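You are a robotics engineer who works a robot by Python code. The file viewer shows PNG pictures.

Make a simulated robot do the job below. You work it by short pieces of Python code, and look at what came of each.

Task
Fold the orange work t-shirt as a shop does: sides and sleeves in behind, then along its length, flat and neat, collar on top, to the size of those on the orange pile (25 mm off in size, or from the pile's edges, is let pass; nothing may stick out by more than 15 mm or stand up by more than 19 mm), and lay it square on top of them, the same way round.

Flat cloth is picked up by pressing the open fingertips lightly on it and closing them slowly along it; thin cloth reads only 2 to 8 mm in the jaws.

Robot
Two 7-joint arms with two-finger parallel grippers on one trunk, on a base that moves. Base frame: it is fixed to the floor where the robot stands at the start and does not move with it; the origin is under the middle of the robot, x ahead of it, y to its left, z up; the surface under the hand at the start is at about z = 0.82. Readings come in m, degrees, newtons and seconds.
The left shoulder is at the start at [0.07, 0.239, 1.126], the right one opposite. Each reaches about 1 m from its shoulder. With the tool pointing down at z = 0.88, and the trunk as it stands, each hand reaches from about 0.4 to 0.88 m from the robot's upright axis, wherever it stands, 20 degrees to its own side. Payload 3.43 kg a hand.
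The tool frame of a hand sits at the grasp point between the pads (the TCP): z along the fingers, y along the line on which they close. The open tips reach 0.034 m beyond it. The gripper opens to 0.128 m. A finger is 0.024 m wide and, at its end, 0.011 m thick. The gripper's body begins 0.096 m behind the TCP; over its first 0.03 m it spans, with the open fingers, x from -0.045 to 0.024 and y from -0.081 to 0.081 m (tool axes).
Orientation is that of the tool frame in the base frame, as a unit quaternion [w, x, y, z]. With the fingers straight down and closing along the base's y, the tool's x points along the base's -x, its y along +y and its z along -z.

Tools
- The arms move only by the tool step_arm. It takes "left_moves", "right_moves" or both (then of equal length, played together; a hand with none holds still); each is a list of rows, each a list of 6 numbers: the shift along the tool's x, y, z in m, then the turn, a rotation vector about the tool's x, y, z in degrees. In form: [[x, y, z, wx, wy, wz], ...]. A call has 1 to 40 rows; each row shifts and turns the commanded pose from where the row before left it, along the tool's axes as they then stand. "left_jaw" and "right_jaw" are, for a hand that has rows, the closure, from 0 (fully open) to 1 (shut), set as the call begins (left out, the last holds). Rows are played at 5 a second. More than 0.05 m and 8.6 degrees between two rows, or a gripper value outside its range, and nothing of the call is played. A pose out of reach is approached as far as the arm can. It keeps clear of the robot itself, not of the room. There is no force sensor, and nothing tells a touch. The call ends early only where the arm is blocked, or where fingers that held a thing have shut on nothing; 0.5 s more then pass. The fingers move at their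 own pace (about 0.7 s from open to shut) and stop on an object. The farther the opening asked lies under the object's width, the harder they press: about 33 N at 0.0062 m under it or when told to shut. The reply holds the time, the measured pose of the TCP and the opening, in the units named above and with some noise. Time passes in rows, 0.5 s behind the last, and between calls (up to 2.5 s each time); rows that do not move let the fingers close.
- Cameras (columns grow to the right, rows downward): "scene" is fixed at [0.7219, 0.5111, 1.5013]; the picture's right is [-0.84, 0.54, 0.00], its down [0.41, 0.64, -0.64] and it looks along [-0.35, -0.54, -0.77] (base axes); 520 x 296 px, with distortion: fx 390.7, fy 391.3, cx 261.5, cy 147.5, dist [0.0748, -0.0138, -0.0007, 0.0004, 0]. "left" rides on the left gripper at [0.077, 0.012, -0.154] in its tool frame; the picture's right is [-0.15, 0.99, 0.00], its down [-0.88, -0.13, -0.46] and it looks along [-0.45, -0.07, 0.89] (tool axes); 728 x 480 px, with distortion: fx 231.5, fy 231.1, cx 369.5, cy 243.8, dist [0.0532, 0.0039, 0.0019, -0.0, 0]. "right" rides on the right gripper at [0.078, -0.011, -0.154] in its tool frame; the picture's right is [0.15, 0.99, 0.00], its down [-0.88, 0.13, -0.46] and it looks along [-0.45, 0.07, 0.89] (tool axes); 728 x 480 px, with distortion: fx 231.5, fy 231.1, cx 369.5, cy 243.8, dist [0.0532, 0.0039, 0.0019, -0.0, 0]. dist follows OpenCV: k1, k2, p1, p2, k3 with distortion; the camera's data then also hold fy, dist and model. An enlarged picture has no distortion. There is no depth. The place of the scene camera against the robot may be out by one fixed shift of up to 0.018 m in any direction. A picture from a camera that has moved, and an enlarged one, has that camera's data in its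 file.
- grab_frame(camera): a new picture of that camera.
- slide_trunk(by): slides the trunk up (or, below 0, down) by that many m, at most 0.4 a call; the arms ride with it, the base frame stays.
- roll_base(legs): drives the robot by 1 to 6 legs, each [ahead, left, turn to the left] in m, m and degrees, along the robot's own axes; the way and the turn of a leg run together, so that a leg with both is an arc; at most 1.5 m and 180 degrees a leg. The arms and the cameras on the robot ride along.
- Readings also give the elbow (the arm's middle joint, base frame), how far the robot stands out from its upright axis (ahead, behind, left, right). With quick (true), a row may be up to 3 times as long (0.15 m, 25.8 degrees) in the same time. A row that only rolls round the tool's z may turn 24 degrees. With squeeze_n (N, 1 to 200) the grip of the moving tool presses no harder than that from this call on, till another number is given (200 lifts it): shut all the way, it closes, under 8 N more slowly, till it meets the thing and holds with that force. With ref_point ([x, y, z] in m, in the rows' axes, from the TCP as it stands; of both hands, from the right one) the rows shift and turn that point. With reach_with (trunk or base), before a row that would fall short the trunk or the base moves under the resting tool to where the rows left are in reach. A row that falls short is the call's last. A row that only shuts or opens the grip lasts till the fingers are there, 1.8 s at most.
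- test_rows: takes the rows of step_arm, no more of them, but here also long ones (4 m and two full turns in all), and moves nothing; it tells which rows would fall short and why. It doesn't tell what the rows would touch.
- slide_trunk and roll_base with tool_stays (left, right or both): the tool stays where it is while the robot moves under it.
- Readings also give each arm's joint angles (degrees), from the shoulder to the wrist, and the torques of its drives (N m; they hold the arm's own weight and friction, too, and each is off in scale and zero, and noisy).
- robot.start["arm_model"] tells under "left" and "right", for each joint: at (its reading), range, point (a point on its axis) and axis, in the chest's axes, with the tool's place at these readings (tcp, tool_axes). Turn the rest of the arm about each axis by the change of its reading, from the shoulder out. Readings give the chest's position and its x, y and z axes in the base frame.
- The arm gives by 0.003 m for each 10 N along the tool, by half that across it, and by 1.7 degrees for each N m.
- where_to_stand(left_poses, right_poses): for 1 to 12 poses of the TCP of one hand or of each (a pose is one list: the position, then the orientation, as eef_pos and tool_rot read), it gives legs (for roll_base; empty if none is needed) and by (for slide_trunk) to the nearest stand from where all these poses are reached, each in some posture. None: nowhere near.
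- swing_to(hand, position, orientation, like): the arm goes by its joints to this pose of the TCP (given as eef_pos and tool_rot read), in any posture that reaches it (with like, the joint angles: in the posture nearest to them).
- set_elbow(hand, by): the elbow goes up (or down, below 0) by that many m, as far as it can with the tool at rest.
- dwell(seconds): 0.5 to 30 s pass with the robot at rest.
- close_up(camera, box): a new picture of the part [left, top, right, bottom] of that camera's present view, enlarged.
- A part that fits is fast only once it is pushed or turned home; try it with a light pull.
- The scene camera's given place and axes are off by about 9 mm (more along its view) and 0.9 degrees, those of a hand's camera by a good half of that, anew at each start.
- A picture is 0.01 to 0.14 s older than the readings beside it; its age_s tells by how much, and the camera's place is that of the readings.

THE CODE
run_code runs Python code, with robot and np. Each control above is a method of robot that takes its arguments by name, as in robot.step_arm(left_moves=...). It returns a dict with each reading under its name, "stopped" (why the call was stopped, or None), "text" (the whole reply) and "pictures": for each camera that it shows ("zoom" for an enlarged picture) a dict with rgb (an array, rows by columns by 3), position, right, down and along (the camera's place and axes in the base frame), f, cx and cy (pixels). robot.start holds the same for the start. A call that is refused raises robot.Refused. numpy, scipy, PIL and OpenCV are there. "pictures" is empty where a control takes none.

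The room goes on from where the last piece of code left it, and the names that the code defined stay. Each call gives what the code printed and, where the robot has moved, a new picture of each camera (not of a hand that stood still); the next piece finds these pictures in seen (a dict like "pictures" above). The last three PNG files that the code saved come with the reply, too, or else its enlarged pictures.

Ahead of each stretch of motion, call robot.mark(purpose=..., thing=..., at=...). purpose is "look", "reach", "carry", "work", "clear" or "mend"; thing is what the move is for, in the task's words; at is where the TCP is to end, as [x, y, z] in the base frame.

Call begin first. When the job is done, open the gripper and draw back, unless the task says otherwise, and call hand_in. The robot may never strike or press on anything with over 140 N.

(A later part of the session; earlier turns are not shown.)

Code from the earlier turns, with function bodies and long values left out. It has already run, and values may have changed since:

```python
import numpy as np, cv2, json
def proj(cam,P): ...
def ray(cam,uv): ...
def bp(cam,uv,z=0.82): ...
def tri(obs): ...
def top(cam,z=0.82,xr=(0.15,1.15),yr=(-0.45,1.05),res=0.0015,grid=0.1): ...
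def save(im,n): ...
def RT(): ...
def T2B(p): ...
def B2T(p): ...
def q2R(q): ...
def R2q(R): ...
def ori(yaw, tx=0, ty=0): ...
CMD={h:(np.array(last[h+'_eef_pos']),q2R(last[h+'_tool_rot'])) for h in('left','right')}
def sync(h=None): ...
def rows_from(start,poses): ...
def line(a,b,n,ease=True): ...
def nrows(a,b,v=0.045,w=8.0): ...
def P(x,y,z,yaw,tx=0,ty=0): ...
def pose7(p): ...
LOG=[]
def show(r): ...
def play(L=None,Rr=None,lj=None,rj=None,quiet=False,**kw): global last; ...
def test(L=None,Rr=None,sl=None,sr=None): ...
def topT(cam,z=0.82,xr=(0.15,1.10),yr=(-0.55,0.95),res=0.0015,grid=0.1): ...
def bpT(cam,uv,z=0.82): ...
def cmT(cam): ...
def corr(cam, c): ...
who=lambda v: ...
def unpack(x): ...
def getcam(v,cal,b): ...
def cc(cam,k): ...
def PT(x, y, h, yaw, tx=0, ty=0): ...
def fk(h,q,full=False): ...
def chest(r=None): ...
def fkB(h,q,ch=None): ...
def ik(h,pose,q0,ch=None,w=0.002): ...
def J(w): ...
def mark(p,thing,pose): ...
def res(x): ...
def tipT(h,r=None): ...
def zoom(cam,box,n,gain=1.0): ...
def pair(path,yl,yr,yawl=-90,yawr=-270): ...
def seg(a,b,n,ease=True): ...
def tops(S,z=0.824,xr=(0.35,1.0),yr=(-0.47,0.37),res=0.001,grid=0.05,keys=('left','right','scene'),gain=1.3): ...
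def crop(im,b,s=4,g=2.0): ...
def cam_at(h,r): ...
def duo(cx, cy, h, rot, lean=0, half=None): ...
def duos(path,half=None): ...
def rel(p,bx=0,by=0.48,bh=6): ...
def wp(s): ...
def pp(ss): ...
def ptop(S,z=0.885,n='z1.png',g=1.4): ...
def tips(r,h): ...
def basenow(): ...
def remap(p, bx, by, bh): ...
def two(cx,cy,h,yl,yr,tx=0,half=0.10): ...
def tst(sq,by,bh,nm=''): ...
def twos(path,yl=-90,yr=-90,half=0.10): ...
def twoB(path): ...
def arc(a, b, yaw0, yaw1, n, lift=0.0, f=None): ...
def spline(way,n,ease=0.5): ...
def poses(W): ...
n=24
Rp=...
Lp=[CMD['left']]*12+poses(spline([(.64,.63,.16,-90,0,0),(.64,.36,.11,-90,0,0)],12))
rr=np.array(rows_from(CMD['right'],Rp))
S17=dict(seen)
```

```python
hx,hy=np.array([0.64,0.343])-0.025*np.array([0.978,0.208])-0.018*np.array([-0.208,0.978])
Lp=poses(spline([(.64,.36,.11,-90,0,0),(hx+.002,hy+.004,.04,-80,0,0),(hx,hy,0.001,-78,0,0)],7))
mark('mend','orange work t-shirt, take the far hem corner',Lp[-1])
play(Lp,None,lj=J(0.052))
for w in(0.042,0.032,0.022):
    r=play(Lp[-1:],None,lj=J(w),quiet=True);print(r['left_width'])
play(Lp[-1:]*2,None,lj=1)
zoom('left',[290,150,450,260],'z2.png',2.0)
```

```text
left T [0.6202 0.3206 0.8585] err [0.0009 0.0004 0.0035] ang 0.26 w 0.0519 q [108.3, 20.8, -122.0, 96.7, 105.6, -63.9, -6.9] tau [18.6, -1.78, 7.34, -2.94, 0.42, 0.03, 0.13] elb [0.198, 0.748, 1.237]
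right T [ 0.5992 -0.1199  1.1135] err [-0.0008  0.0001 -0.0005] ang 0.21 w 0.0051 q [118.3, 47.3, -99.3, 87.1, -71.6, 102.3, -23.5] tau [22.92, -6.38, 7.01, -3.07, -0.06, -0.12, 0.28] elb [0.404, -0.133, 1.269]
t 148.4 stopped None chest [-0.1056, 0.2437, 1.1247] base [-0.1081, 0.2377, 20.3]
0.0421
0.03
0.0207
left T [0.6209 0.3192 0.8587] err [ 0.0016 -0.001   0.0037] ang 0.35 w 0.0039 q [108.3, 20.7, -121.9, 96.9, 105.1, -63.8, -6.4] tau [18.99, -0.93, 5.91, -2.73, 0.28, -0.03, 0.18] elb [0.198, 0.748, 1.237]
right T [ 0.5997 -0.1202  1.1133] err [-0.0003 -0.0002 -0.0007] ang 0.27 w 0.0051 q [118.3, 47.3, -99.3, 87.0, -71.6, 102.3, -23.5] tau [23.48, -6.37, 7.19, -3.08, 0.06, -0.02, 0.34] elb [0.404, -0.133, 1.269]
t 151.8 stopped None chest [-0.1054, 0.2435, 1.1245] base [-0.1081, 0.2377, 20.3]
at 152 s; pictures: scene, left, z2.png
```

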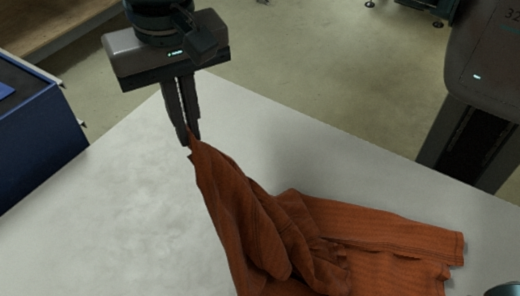

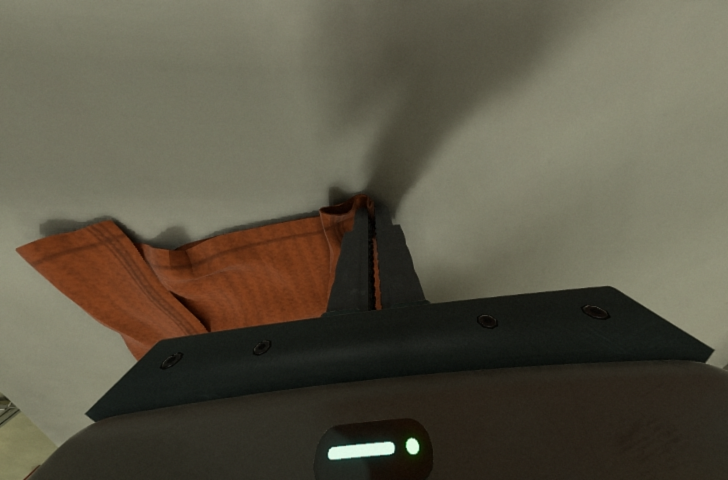

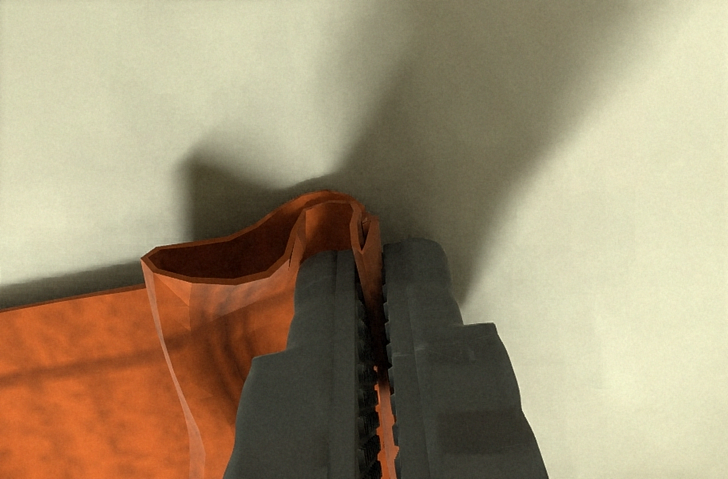

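```python
n=14
Lp=poses(spline([(hx,hy,0.001,-78,0,0),(hx+.005,hy+.01,.04,-80,0,0),(.645,.38,.19,-86,0,0),(.66,.41,.33,-90,0,-5)],n))
Rp=poses(spline([(.60,-.12,.26,-120,0,0),(.66,-.235,.27,-90,0,-5)],n))
print([round(float(np.linalg.norm(a[0]-b[0])),3) for a,b in zip(Lp,Rp)])
test(Lp,Rp)
mark('mend','orange work t-shirt, hang it to shake out the sides',PT(.66,.41,.57,-90))
play(Lp,Rp)
last=robot.slide_trunk(by=0.24);LOG.append(last)
for h in CMD: CMD[h]=(CMD[h][0]+[0,0,0.24],CMD[h][1])
show(last)
```

```text
[0.512, 0.513, 0.517, 0.524, 0.534, 0.546, 0.559, 0.573, 0.587, 0.602, 0.616, 0.628, 0.639, 0.648]
every row is in reach
left T [0.6574 0.4093 1.183 ] err [ 0.0004 -0.0007 -0.0009] ang 0.43 w 0.0035 q [130.3, 28.0, -111.1, 81.1, 120.0, -92.6, -38.3] tau [21.69, -2.92, 7.61, -5.13, -0.15, -0.17, 0.14] elb [0.098, 0.763, 1.37]
right T [ 0.6576 -0.2342  1.1225] err [ 0.0005  0.0008 -0.0014] ang 0.36 w 0.0051 q [115.7, 47.9, -97.7, 67.3, -80.0, 102.4, -74.2] tau [24.62, -6.18, 6.24, -1.92, -0.23, -0.03, 0.38] elb [0.408, -0.135, 1.256]
t 155.5 stopped None chest [-0.1048, 0.244, 1.1247] base [-0.1081, 0.2377, 20.3]
left T [0.6582 0.4089 1.4225] err [ 0.0011 -0.0011 -0.0014] ang 0.43 w 0.0035 q [130.5, 28.0, -111.6, 81.3, 120.3, -92.2, -38.3] tau [20.66, -4.6, 7.82, -5.17, 0.02, -0.16, 0.08] elb [0.097, 0.762, 1.612]
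right T [ 0.658  -0.2345  1.3614] err [ 0.001   0.0005 -0.0025] ang 0.36 w 0.0051 q [116.2, 48.0, -99.0, 67.7, -79.3, 101.7, -74.1] tau [25.32, -7.38, 6.33, -2.5, -0.17, 0.04, 0.32] elb [0.407, -0.136, 1.498]
t 159.1 stopped None chest [-0.1036, 0.2443, 1.3654] base [-0.1081, 0.2377, 20.3]
at 159 s; pictures: scene, right, left
```

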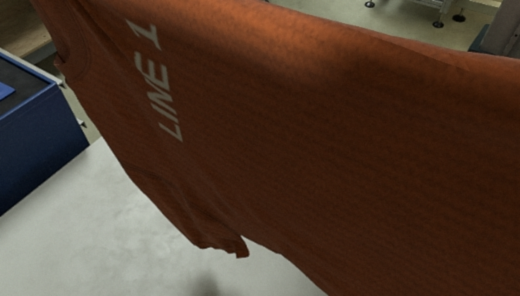

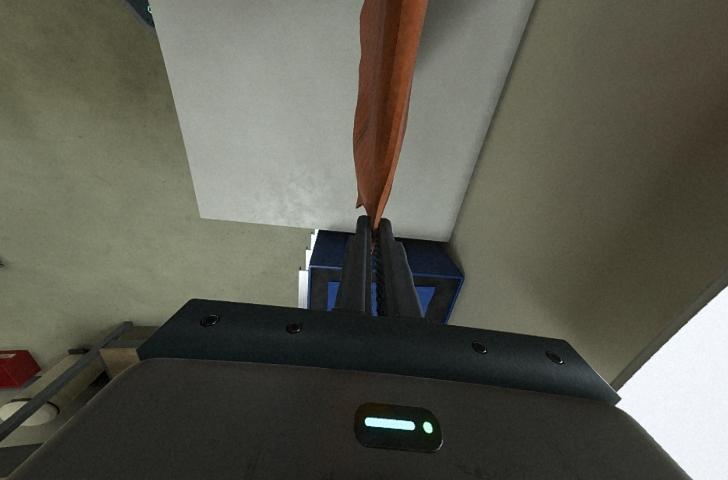

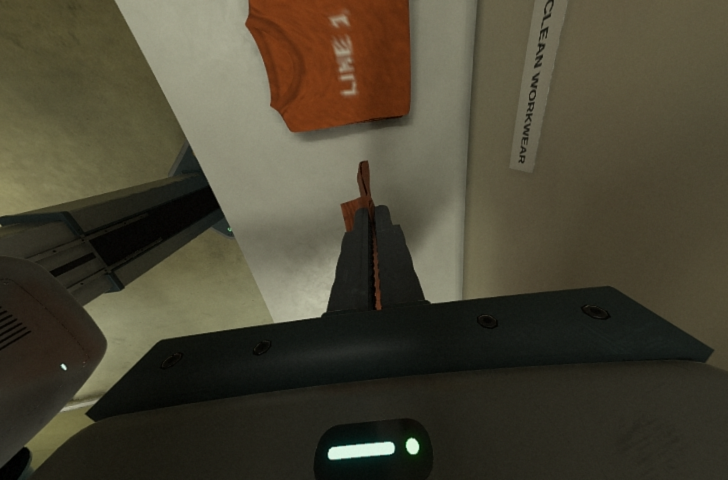

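```python
zoom('scene',[20,0,380,296],'z1.png',2.4);zoom('left',[320,140,420,250],'z2.png',2.0);zoom('right',[320,0,450,240],'z3.png',1.6)
```

```text
at 160 s; pictures: z1.png, z2.png, z3.png
```

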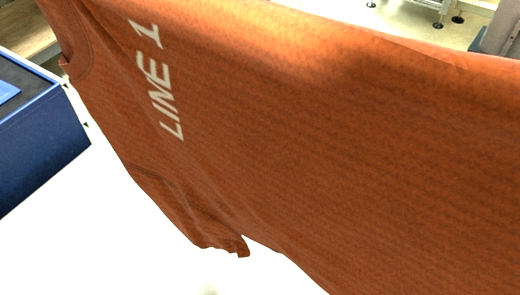

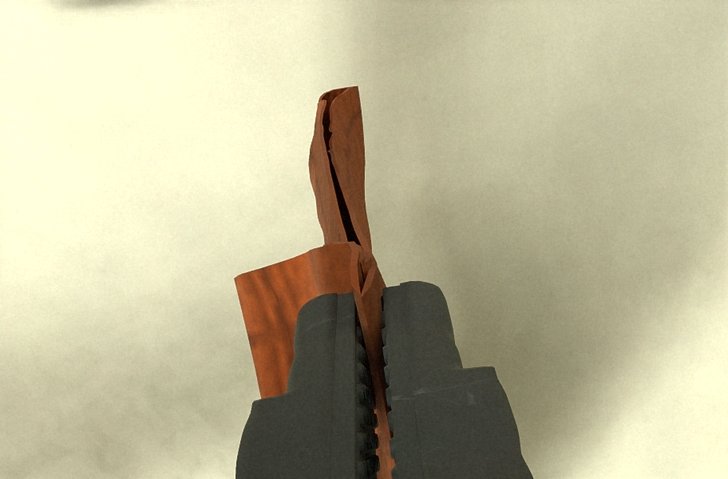

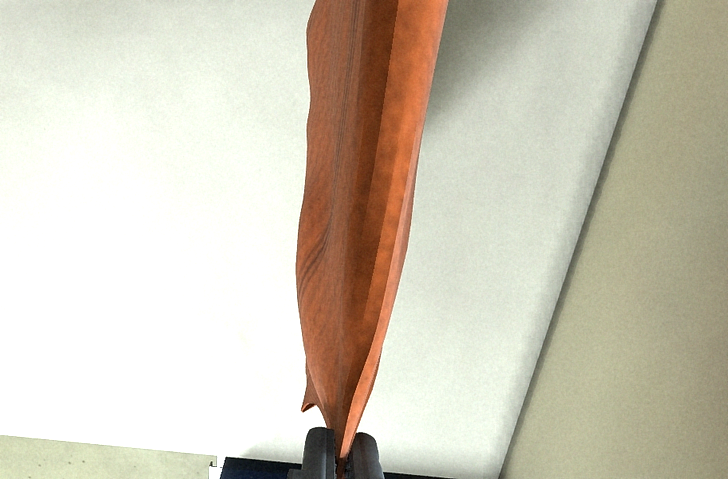

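```python
YL,YR=0.41,-0.235
wayL=[(.66,YL,.57,-90,0,-5),(.77,YL,.575,-90,0,-17),(.835,YL,.565,-90,0,-25)]
wayR=[(.66,YR,.51,-90,0,-5),(.77,YR,.508,-90,0,-17),(.835,YR,.495,-90,0,-25)]
L1=poses(spline(wayL,8));R1=poses(spline(wayR,8))
n=24;L2=[];R2=[]
for i in range(1,n+1):
    s=i/n;u=0.6*s+0.4*(3*s*s-2*s**3);x=.835+(.32-.835)*u;h=.565+(.012-.565)*u;t=-25+13*u
    L2.append(PT(x,YL,h,-90,0,t))
    hr=h-.07
    if hr>0.012: R2.append(PT(x,YR,hr,-90,0,t))
    else: R2.append(PT(.835+(.32-.835)*(.565-.082)/(.565-.012),YR,0.012,-90,0,t))
test(L1+L2,R1+R2)
rr=np.array(rows_from(CMD['left'],L1+L2));print(np.linalg.norm(rr[:,:3],axis=1).max())
```

```text
every row is in reach
0.037402715619996606
at 160 s; pictures: scene
```

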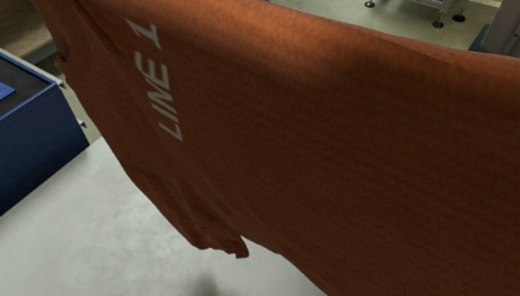

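```python
mark('mend','orange work t-shirt, lay it out again',L2[-1])
play(L1,R1,quiet=True)
play(L2,R2)
```

```text
left T [0.3136 0.4115 0.8648] err [ 0.0007  0.0015 -0.0005] ang 0.51 w 0.0035 q [63.8, 33.6, -126.4, 140.3, 25.4, -86.7, 34.7] tau [13.16, 4.45, 3.4, 2.9, 0.39, -0.15, 0.1] elb [0.1, 0.807, 1.184]
right T [ 0.3789 -0.2343  0.8641] err [ 0.0007  0.0007 -0.0012] ang 0.38 w 0.0051 q [70.8, 79.0, -117.3, 117.3, -131.8, 44.2, -35.9] tau [9.32, 7.54, 4.83, 1.44, -0.24, 0.04, 0.44] elb [0.278, -0.31, 1.315]
t 169.3 stopped None chest [-0.1059, 0.2429, 1.3647] base [-0.1081, 0.2377, 20.3]
at 169 s; pictures: scene, right, left
```

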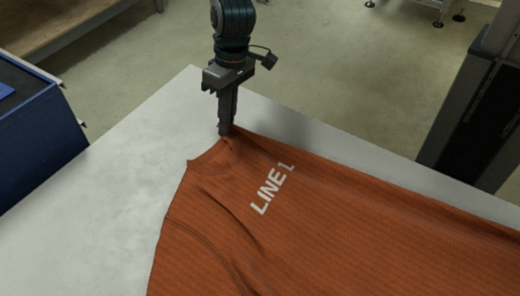

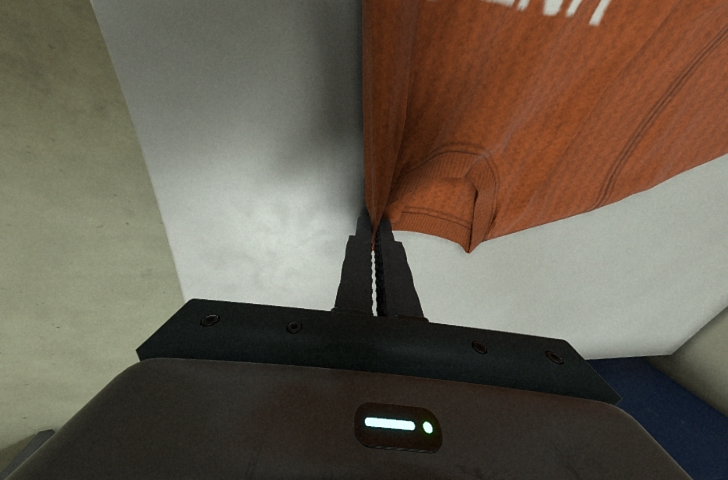

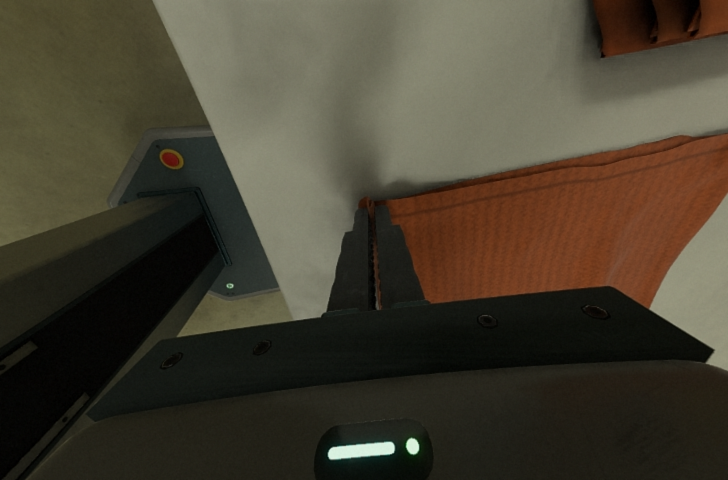

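```python
xr0=.835+(.32-.835)*(.565-.082)/(.565-.012)
Lp=poses(spline([(.32,YL,.012,-90,0,-12),(.305,YL,.016,-90,0,-6),(.30,YL,.03,-90,0,-3)],4,0))+poses(spline([(.30,YL,.03,-90,0,-3),(.33,YL,.075,-90,0,0),(.45,YL,.10,-90,0,0),(.58,YL,.075,-90,0,0)],10))
Rp=poses(spline([(xr0,YR,.012,-90,0,-12),(xr0-.015,YR,.016,-90,0,-6),(xr0-.02,YR,.03,-90,0,-3)],4,0))+poses(spline([(xr0-.02,YR,.03,-90,0,-3),(.39,YR,.075,-90,0,0),(.48,-.22,.10,-90,0,0),(.58,-.21,.075,-90,0,0)],10))
test(Lp,Rp)
mark('mend','orange work t-shirt, reach for the open side\'s fold line',Lp[-1])
play(Lp,Rp,lj=J(0.058),rj=J(0.058))
```

```text
every row is in reach
left T [0.5822 0.4106 0.9279] err [ 0.0022  0.0006 -0.0011] ang 0.13 w 0.0577 q [84.6, 34.2, -114.5, 101.7, 78.8, -64.1, -15.1] tau [20.96, 0.55, 8.86, -1.01, 0.29, -0.14, 0.18] elb [0.141, 0.823, 1.319]
right T [ 0.5805 -0.2086  0.9272] err [ 0.0005  0.0014 -0.0018] ang 0.13 w 0.0581 q [83.3, 54.8, -111.8, 86.7, -92.9, 62.3, -60.2] tau [22.39, 2.74, 6.68, -0.72, 0.12, -0.03, 0.39] elb [0.408, -0.174, 1.323]
t 173.6 stopped None chest [-0.1041, 0.2442, 1.3667] base [-0.1081, 0.2377, 20.3]
at 174 s; pictures: scene, right, left
```

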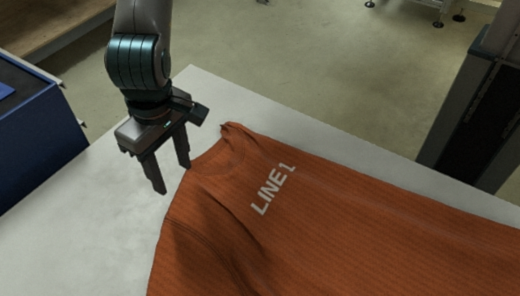

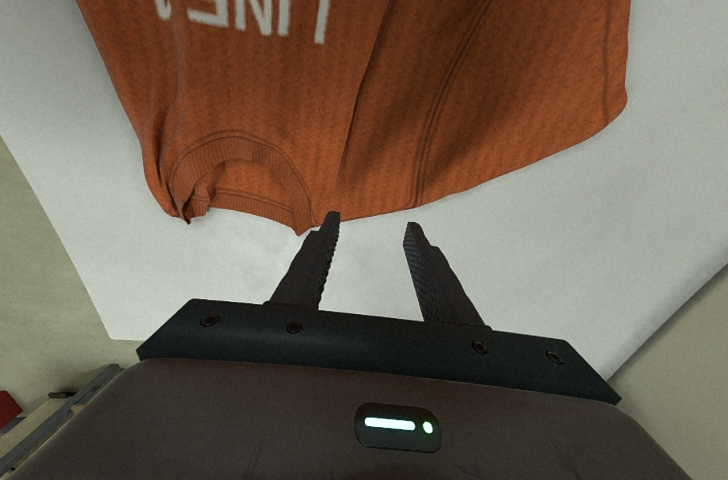

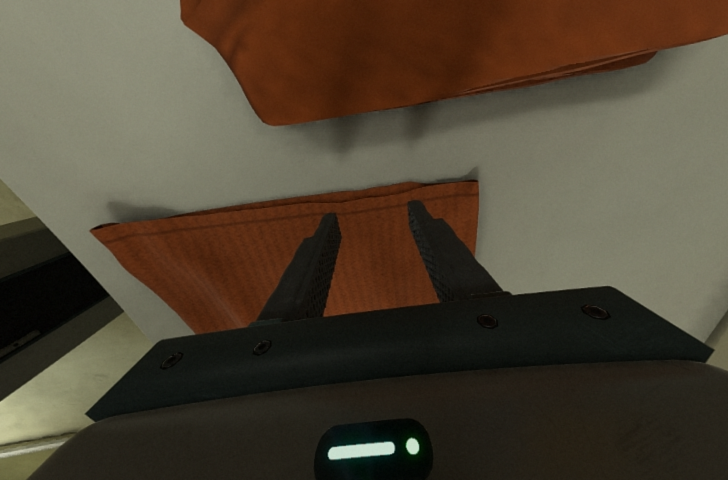

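```python
S18=dict(seen);tops(S18,z=0.825,xr=(0.24,0.90),yr=(-0.34,0.50),res=0.0009,gain=1.5)
```

```text
at 174 s; pictures: top_left.png, top_right.png, top_scene.png
```

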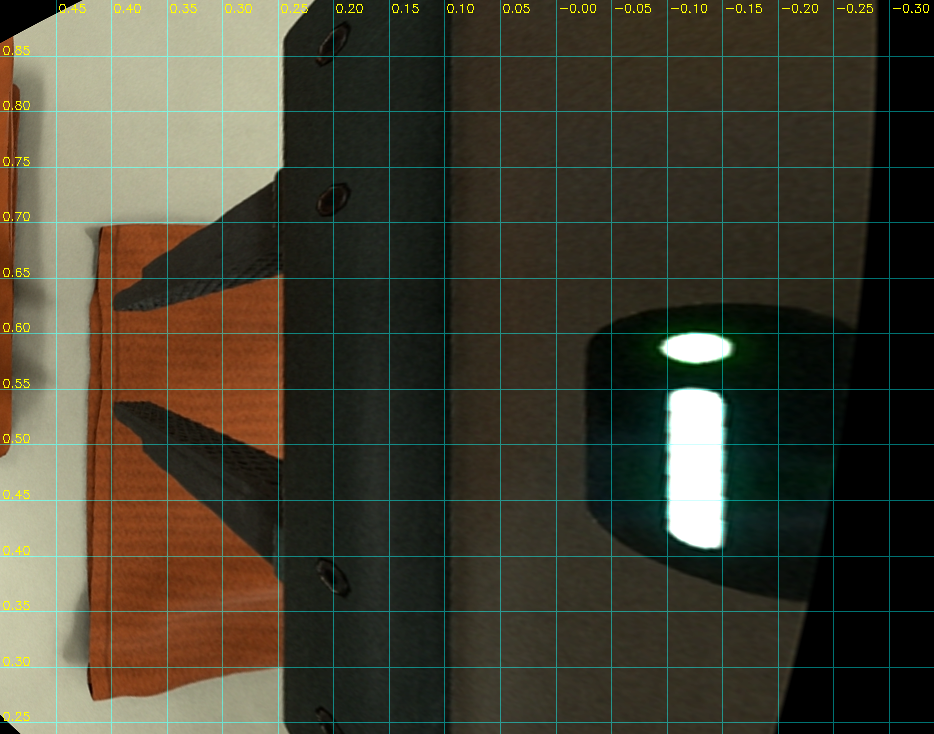

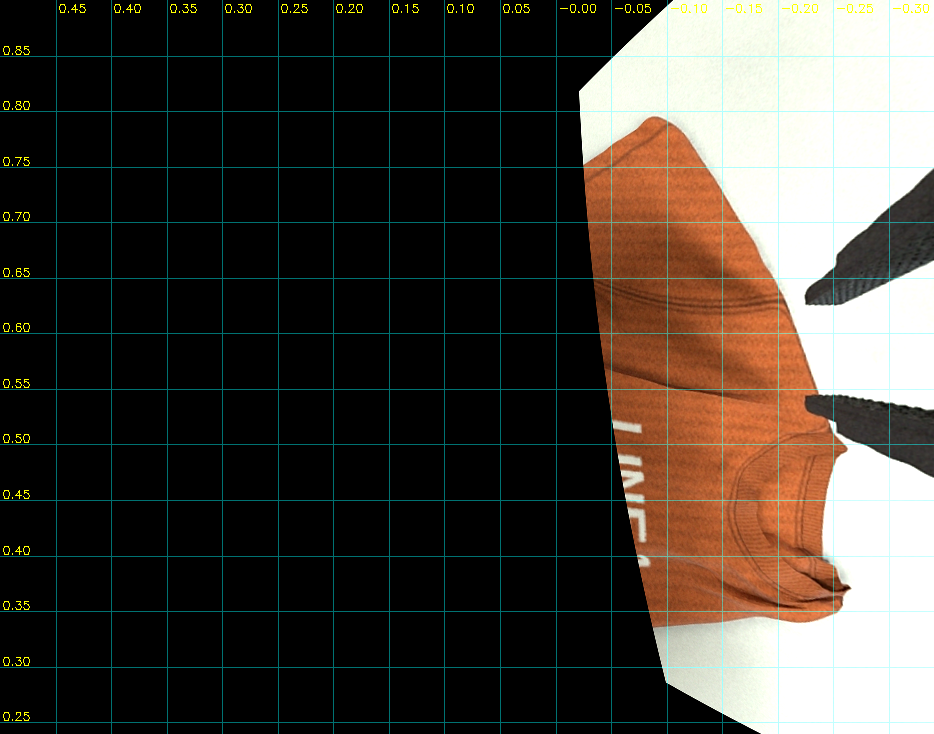

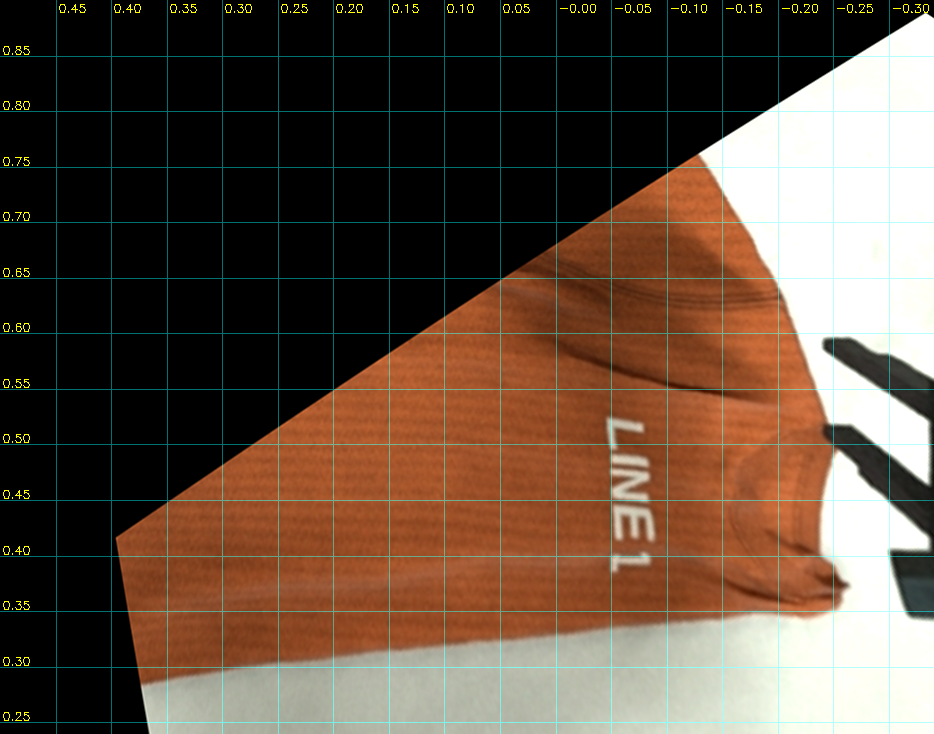

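```python
CMD['left']=(CMD['left'][0]+T2B([0.0012,0.0003,-0.0005]),CMD['left'][1]);CMD['right']=(CMD['right'][0]+T2B([0.0003,0.001,-0.0012]),CMD['right'][1])
gL=(0.590,0.396);gR=(0.562,-0.207)
Lp=poses(spline([(.581,YL,.075,-90,0,0),(gL[0],gL[1],.025,-92,0,0),(gL[0],gL[1],0,-92,0,0)],5))
Rp=poses(spline([(.58,-.209,.075,-90,0,0),(gR[0],gR[1],.025,-92,0,0),(gR[0],gR[1],0,-92,0,0)],5))
mark('mend','orange work t-shirt, pinch the first side\'s fold line',Lp[-1])
play(Lp,Rp)
for w in(0.048,0.039,0.030,0.021):
    r=play(Lp[-1:],Rp[-1:],lj=J(w),rj=J(w),quiet=True);print(r['left_width'],r['right_width'])
play(Lp[-1:]*2,Rp[-1:]*2,lj=1,rj=1)
zoom('left',[330,170,415,235],'z1.png',1.8);zoom('right',[300,170,450,270],'z2.png',1.5)
```

```text
left T [0.591  0.3957 0.8568] err [ 0.001  -0.0003  0.0028] ang 0.29 w 0.0577 q [78.4, 29.6, -116.0, 92.8, 76.3, -59.0, -18.9] tau [18.35, 1.42, 5.53, -1.37, 0.56, -0.01, 0.18] elb [0.159, 0.798, 1.273]
right T [ 0.5625 -0.2066  0.8563] err [0.0005 0.0004 0.0023] ang 0.16 w 0.0581 q [76.1, 53.0, -112.2, 83.6, -95.7, 55.9, -57.7] tau [19.01, 4.05, 4.82, -1.02, -0.05, -0.05, 0.37] elb [0.407, -0.165, 1.285]
t 175.1 stopped None chest [-0.1057, 0.2435, 1.3643] base [-0.1081, 0.2377, 20.3]
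0.048 0.0484
0.0382 0.0386
0.0285 0.0289
0.0187 0.0191
left T [0.5905 0.3959 0.8567] err [ 0.0005 -0.0001  0.0027] ang 0.52 w 0.0039 q [78.5, 29.4, -116.2, 93.0, 75.9, -59.2, -18.7] tau [18.64, 3.0, 6.08, -1.3, -0.02, -0.11, 0.15] elb [0.16, 0.797, 1.273]
right T [ 0.5626 -0.2066  0.8563] err [0.0006 0.0004 0.0023] ang 0.43 w 0.0039 q [76.0, 53.1, -112.0, 83.5, -95.6, 55.9, -58.2] tau [18.29, 3.95, 4.35, -1.07, -0.05, -0.2, 0.36] elb [0.406, -0.166, 1.284]
t 183.7 stopped None chest [-0.1058, 0.2437, 1.364] base [-0.1081, 0.2377, 20.3]
at 184 s; pictures: scene, right, left, z1.png, z2.png
```

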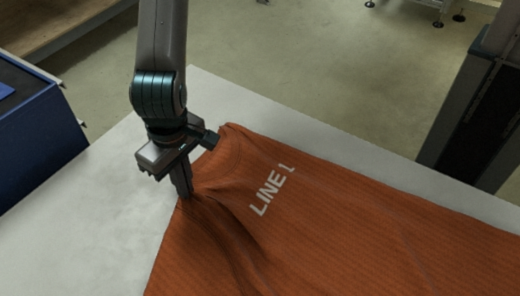

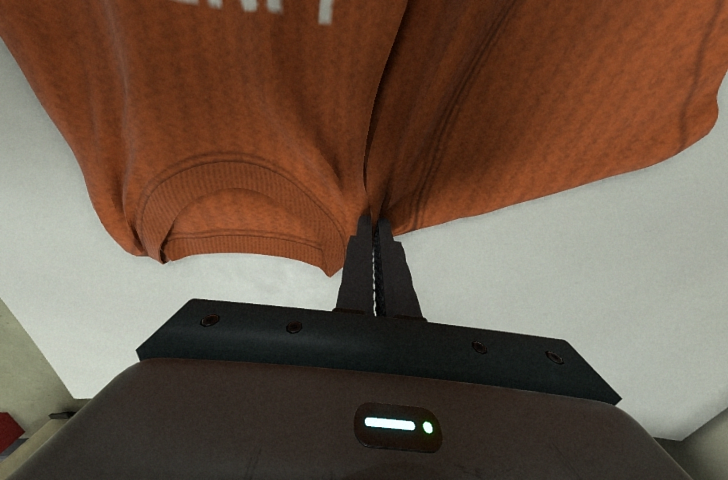

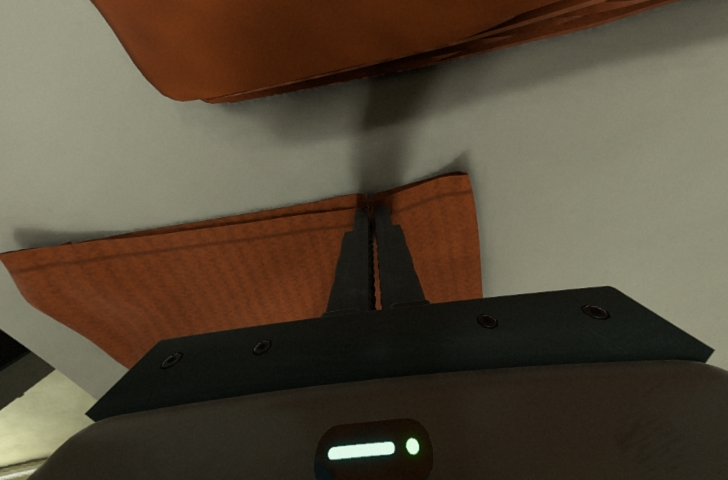

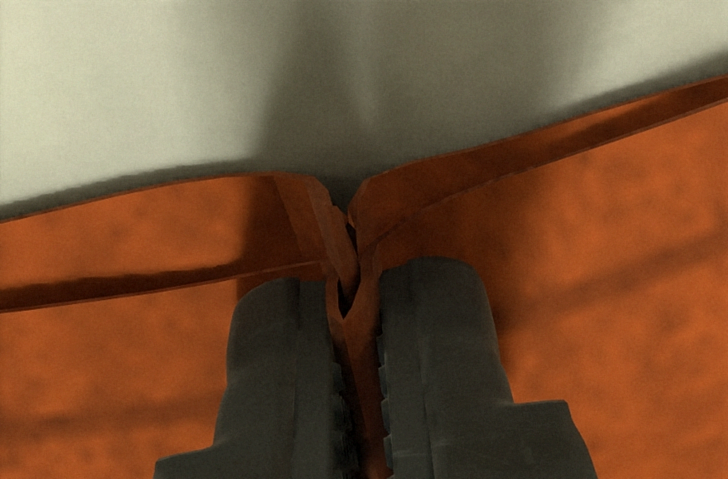

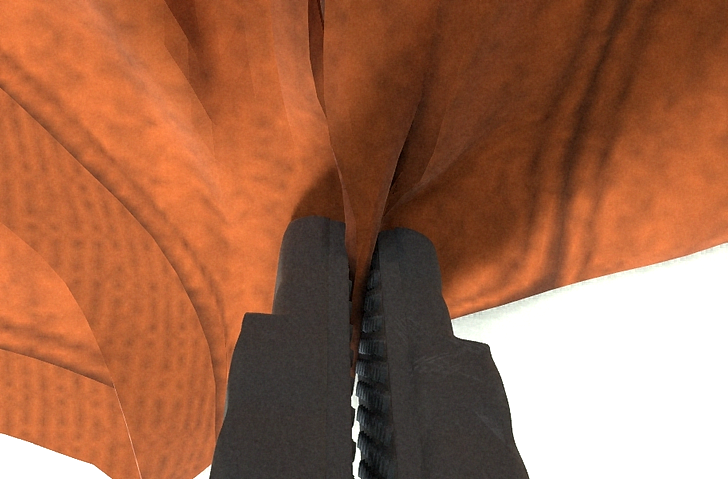

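```python
import inspect,time
S={k:robot.grab_frame(camera=k)['pictures'][k] for k in('scene','left','right')}
tops(S,0.823,(0.2,1.0),(-0.47,0.6),0.0012,0.05)
show(last)
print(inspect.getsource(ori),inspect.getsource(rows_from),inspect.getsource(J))
```

```text
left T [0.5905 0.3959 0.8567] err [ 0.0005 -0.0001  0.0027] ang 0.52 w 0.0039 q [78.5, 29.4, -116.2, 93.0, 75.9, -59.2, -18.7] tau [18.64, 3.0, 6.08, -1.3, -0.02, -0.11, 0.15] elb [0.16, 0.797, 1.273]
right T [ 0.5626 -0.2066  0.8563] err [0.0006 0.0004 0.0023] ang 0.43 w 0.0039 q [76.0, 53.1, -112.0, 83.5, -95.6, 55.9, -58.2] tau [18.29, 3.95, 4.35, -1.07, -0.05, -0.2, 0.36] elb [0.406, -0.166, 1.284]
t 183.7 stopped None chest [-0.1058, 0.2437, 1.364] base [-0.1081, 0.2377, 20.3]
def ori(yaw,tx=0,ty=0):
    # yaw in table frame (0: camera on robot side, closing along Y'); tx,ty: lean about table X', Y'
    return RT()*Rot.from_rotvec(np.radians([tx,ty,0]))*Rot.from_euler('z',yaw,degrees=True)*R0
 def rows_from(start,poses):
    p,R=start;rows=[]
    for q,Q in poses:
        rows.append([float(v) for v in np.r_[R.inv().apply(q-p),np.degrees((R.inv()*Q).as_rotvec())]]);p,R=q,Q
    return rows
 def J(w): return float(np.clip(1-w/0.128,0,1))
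at 184 s; pictures: top_left.png, top_right.png, top_scene.png
```

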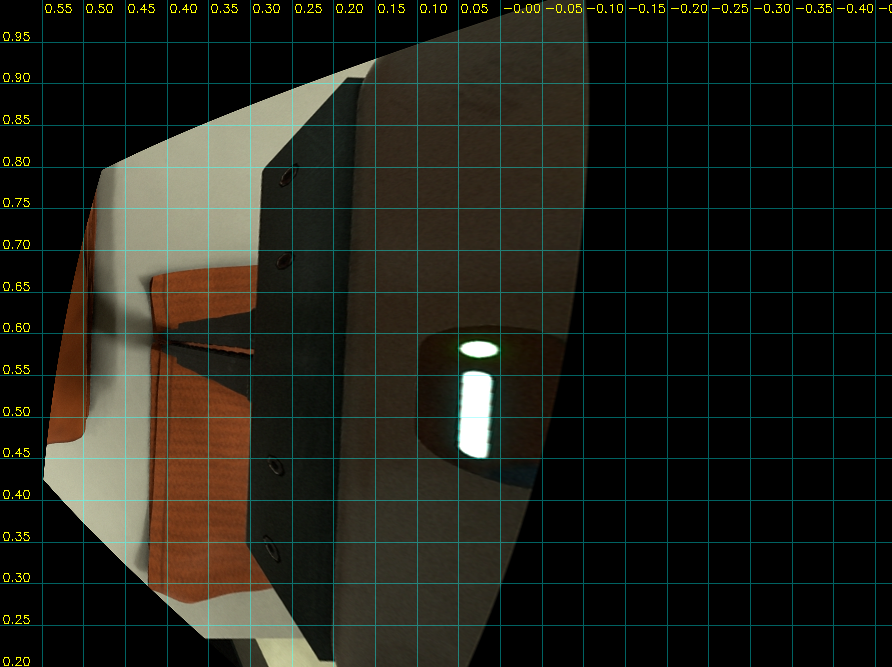

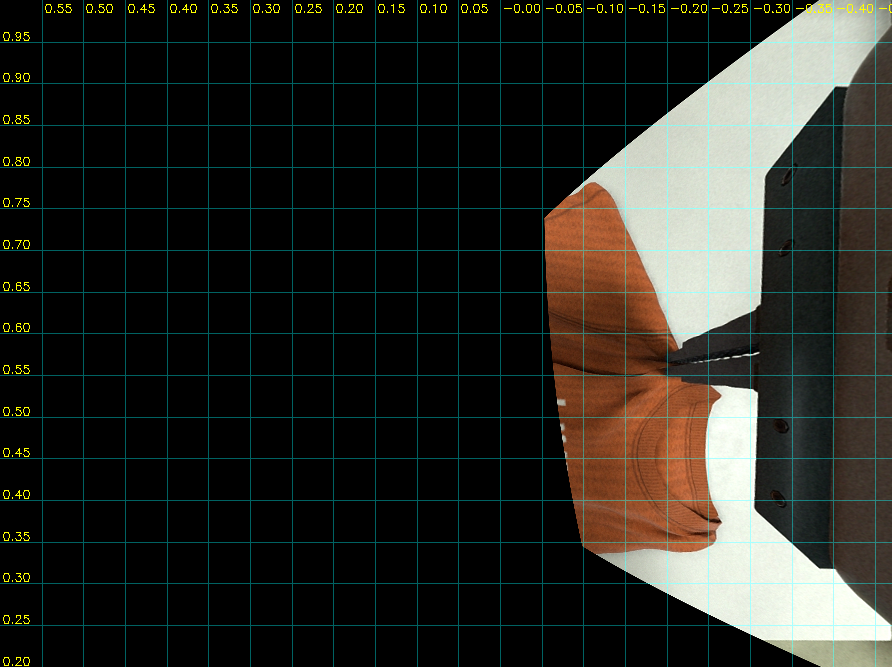

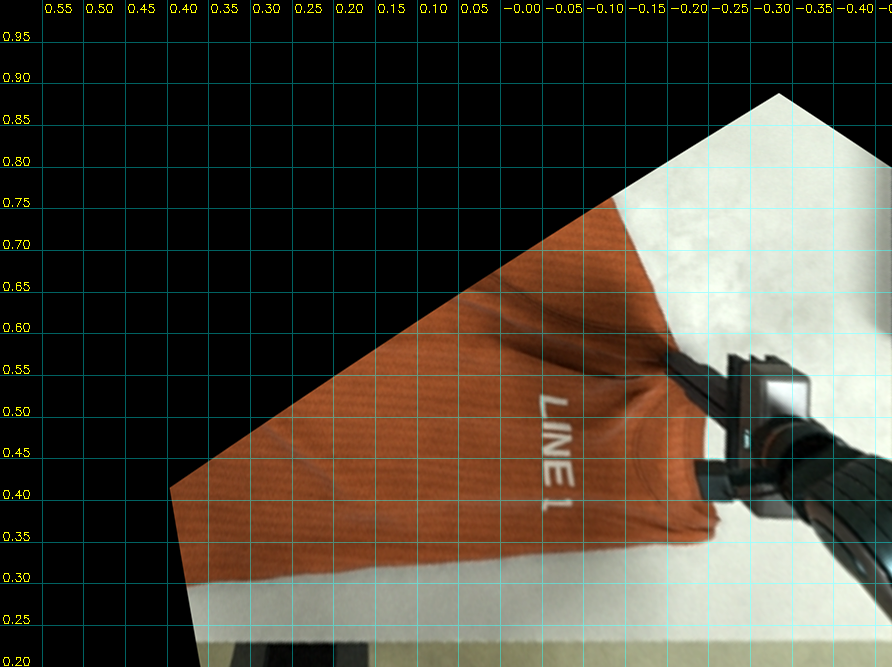

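```python
wl=[(0.590,0.396,0,-92,0,0),(0.59,0.398,0.12,-91,0,-4),(0.635,0.40,0.28,-90,0,-14),(0.76,0.40,0.46,-90,0,-27),(0.89,0.40,0.54,-90,0,-35)]
wr=[(0.562,-0.207,0,-92,0,0),(0.572,-0.209,0.12,-91,0,-4),(0.63,-0.211,0.28,-90,0,-14),(0.76,-0.211,0.46,-90,0,-27),(0.89,-0.211,0.54,-90,0,-35)]
L1=poses(spline(wl,22));R1=poses(spline(wr,22))
test(L1,R1)
lay=[(0.89,0.54,-35),(0.875,0.50,-34),(0.62,0.265,-24),(0.42,0.075,-15),(0.355,0.011,-12)]
L2=poses(spline([(x,0.40,h,-90,0,t) for x,h,t in lay],18));R2=poses(spline([(x,-0.211,h,-90,0,t) for x,h,t in lay],18))
try: test(L1+L2,R1+R2)
except Exception as e: print(e)
print(max(np.linalg.norm(a[0]-b[0]) for a,b in zip(L1[1:],L1[:-1])),max(np.linalg.norm(a[0]-b[0]) for a,b in zip(L2[1:],L2[:-1])))
```

```text
every row is in reach
every row is in reach
0.03726215472175069 0.05295806565134743
at 184 s; pictures: scene
```

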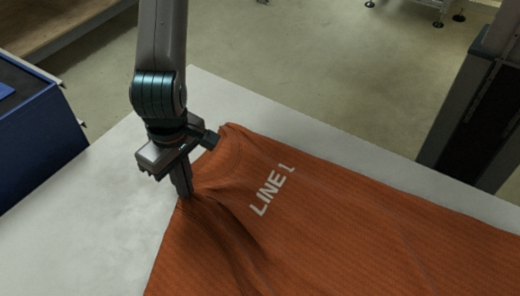

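```python
mark('work','orange work t-shirt',L1[-1])
r=play(L1,R1)
```

```text
left T [0.8689 0.402  1.3869] err [-0.0016  0.002  -0.001 ] ang 0.16 w 0.0039 q [113.3, 22.2, -100.3, 63.0, 84.9, -73.6, -44.0] tau [27.77, -15.04, 10.53, -1.96, -0.3, 0.27, 0.06] elb [0.179, 0.748, 1.521]
right T [ 0.8616 -0.2296  1.389 ] err [-0.0089 -0.0186  0.0011] ang 7.09 w 0.0035 q [108.2, 38.6, -93.5, 50.1, -91.5, 63.7, -80.2] tau [29.19, -31.45, 7.87, 5.43, -0.04, -3.18, 1.31] elb [0.441, -0.064, 1.474]
t 189.1 stopped stopped in row 22 (right hand): the arm was blocked; the commanded pose is now the measured one chest [-0.1078, 0.2455, 1.3645] base [-0.1082, 0.2379, 20.3]
time_s: 189.1
left_eef_pos: [0.6265, 0.7239, 1.3869]
left_tool_rot: [0.162, 0.517, 0.802, 0.253]
left_width: 0.0039
left_joint angles: [113.3, 22.2, -100.3, 63.0, 84.9, -73.6, -44.0]
left_joint torques: [27.77, -15.04, 10.53, -1.96, -0.3, 0.27, 0.06]
left_elbow: [0.179, 0.748, 1.521]
right_eef_pos: [0.8798, 0.1453, 1.389]
right_tool_rot: [0.202, 0.512, 0.781, 0.296]
right_width: 0.0035
right_joint angles: [108.2, 38.6, -93.5, 50.1, -91.5, 63.7, -80.2]
right_joint torques: [29.19, -31.45, 7.87, 5.43, -0.04, -3.18, 1.31]
right_elbow: [0.441, -0.064, 1.474]
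left joints allow a turn about the tool's z of: [120.0, -220.0]
right joints allow a turn about the tool's z of: [250.0, -80.0]
trunk travel left (down, up): [-0.845, 0.095]
robot x, y, heading: [-0.1082, 0.2379, 20.3]
stands out: [0.93, 0.3, 0.45, 0.55]
chest position: [-0.1078, 0.2455, 1.3645]
chest axes: [[0.9368, 0.3499, -0.002], [-0.3499, 0.9368, -0.001], [0.0015, 0.0016, 1.0]]
stopped in row 22 (right hand): the arm was blocked; the commanded pose is now the measured one
at 189 s; pictures: scene, right, left
```

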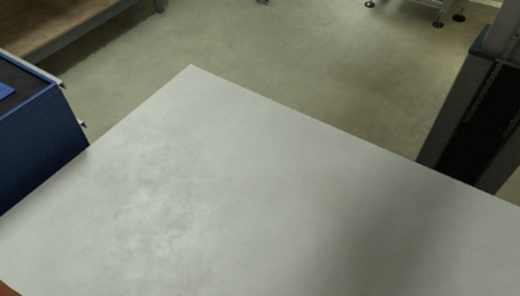

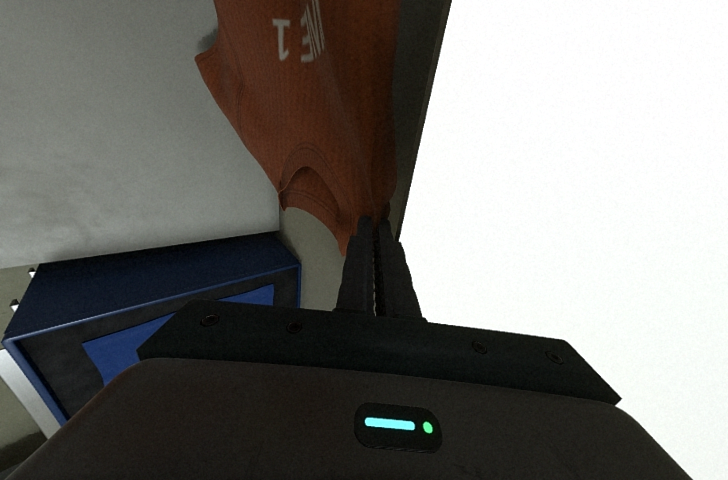

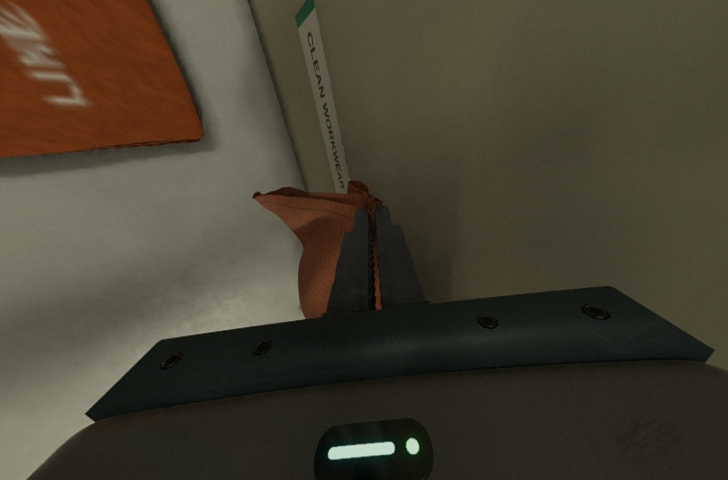

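```python
S=dict(seen)
for k in('left','right'):
    c=cc(S[k],k);print(k,np.round(c['position'],3),np.round(c['along'],2),np.round(c['right'],2),np.round(c['down'],2))
c=cc(S['right'],'right')
for uv in[(451,0),(425,120),(398,240),(446,0),(415,130),(700,0),(720,400)]:
    r_=ray(c,[uv])[0];print(uv,np.round(r_/np.linalg.norm(r_),3))
z=zoom('right',[300,0,560,260],'z1.png')
z2=zoom('right',[160,0,460,300],'z2.png',2.0)
z3=zoom('left',[220,130,460,340],'z3.png',2.0)
```

```text
left [0.79  0.464 1.514] [ 0.46 -0.45 -0.76] [ 0.81 -0.15  0.57] [-0.38 -0.88  0.3 ]
right [ 0.752 -0.137  1.498] [ 0.64 -0.44 -0.62] [0.74 0.15 0.65] [-0.2  -0.88  0.43]
(451, 0) [ 0.747  0.336 -0.573]
(425, 120) [ 0.797  0.05  -0.602]
(398, 240) [ 0.731 -0.408 -0.547]
(446, 0) [ 0.739  0.335 -0.584]
(415, 130) [ 0.781  0.013 -0.624]
(700, 0) [ 0.946  0.304 -0.11 ]
(720, 400) [ 0.856 -0.432  0.284]
at 192 s; pictures: z1.png, z2.png, z3.png
```

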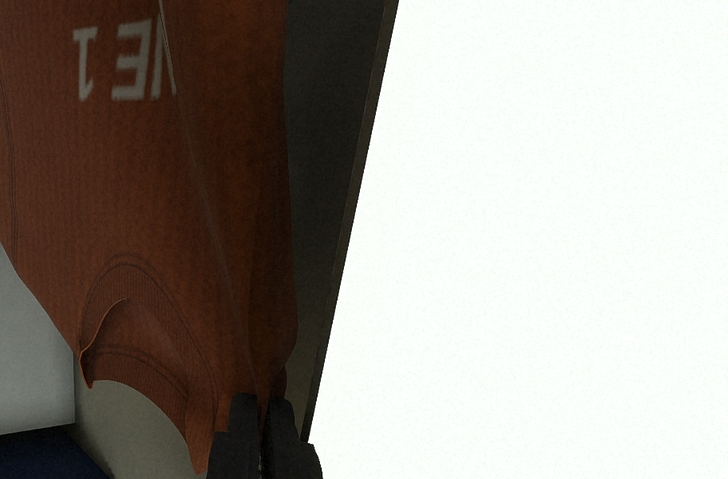

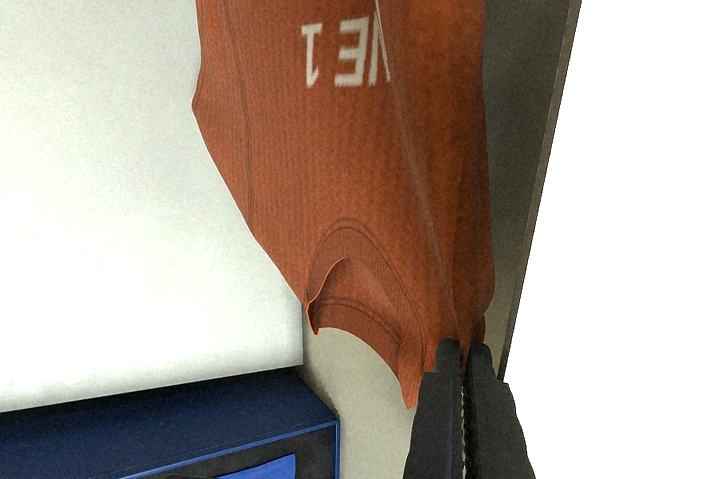

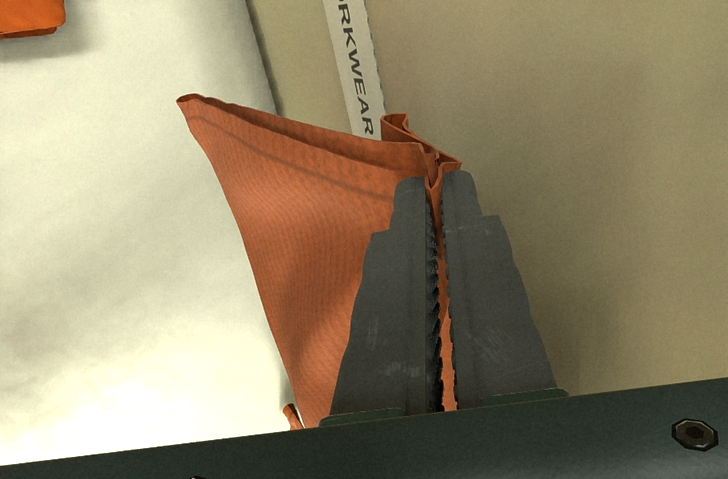

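```python
am=robot.start['arm_model']['right'];print(am)
for r_ in LOG[-14:]:
    print(r_['time_s'],r_['right_joint angles'],r_['right_joint torques'],r_['right_width'])
for k,p in robot.start['pictures'].items():
    if k!='scene': save(np.clip(p['rgb']*1.3,0,255).astype(np.uint8),f'st_{k}.png')
```

```text
{'at': [110.76, 9.91, -91.4, 76.16, -70.67, 96.72, -112.77], 'range': [[-66.0, 170.0], [-23.0, 147.0], [-147.0, 147.0], [2.0, 144.0], [-164.0, 164.0], [-115.0, 115.0], [-172.0, 172.0]], 'point': [[0.0657, -0.1651, 0.0004], [0.0657, -0.2412, 0.0002], [0.184, -0.2634, 0.0455], [0.4653, -0.283, 0.1525], [0.5345, -0.1977, 0.1766], [0.6225, 0.0117, 0.2049], [0.6229, 0.012, 0.1499]], 'axis': [[0.0, -1.0, -0.0016], [0.358, 0.0015, -0.9337], [0.9198, -0.1727, 0.3524], [-0.3539, 0.0226, 0.935], [0.3845, 0.9148, 0.1235], [-0.9217, 0.3879, -0.0042], [0.0064, 0.0043, -1.0]], 'slides': [False, False, False, False, False, False, False], 'tcp': [0.624, 0.0128, -0.0311], 'tool_axes': [[-1.0, 0.0009, -0.0063], [0.0009, 1.0, 0.0043], [0.0064, 0.0043, -1.0]]}
150.3 [118.2, 47.3, -99.3, 86.9, -71.6, 102.3, -23.5] [23.66, -6.51, 7.32, -2.99, 0.05, -0.03, 0.34] 0.0051
151.8 [118.3, 47.3, -99.3, 87.0, -71.6, 102.3, -23.5] [23.48, -6.37, 7.19, -3.08, 0.06, -0.02, 0.34] 0.0051
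155.5 [115.7, 47.9, -97.7, 67.3, -80.0, 102.4, -74.2] [24.62, -6.18, 6.24, -1.92, -0.23, -0.03, 0.38] 0.0051
159.1 [116.2, 48.0, -99.0, 67.7, -79.3, 101.7, -74.1] [25.32, -7.38, 6.33, -2.5, -0.17, 0.04, 0.32] 0.0051
162.9 [108.3, 35.9, -95.4, 43.9, -85.6, 79.3, -85.9] [30.18, -2.94, 4.71, -2.02, -0.21, -0.49, 0.36] 0.0051
169.3 [70.8, 79.0, -117.3, 117.3, -131.8, 44.2, -35.9] [9.32, 7.54, 4.83, 1.44, -0.24, 0.04, 0.44] 0.0051
173.6 [83.3, 54.8, -111.8, 86.7, -92.9, 62.3, -60.2] [22.39, 2.74, 6.68, -0.72, 0.12, -0.03, 0.39] 0.0581
175.1 [76.1, 53.0, -112.2, 83.6, -95.7, 55.9, -57.7] [19.01, 4.05, 4.82, -1.02, -0.05, -0.05, 0.37] 0.0581
180.2 [76.1, 53.0, -112.1, 83.5, -95.6, 56.0, -57.9] [19.36, 4.47, 4.65, -0.74, -0.07, -0.14, 0.4] 0.0484
180.8 [76.0, 53.0, -112.0, 83.3, -95.4, 56.0, -58.2] [18.11, 3.78, 4.35, -1.19, 0.01, -0.14, 0.33] 0.0386
181.5 [76.1, 53.0, -112.2, 83.7, -96.0, 55.9, -57.6] [19.74, 4.55, 4.51, -0.31, -0.07, -0.26, 0.44] 0.0289
182.2 [76.1, 53.1, -112.1, 83.7, -95.8, 55.9, -57.7] [19.46, 4.93, 4.73, -0.31, 0.03, -0.12, 0.34] 0.0191
183.7 [76.0, 53.1, -112.0, 83.5, -95.6, 55.9, -58.2] [18.29, 3.95, 4.35, -1.07, -0.05, -0.2, 0.36] 0.0039
189.1 [108.2, 38.6, -93.5, 50.1, -91.5, 63.7, -80.2] [29.19, -31.45, 7.87, 5.43, -0.04, -3.18, 1.31] 0.0035
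at 192 s; pictures: st_right.png, st_left.png
```

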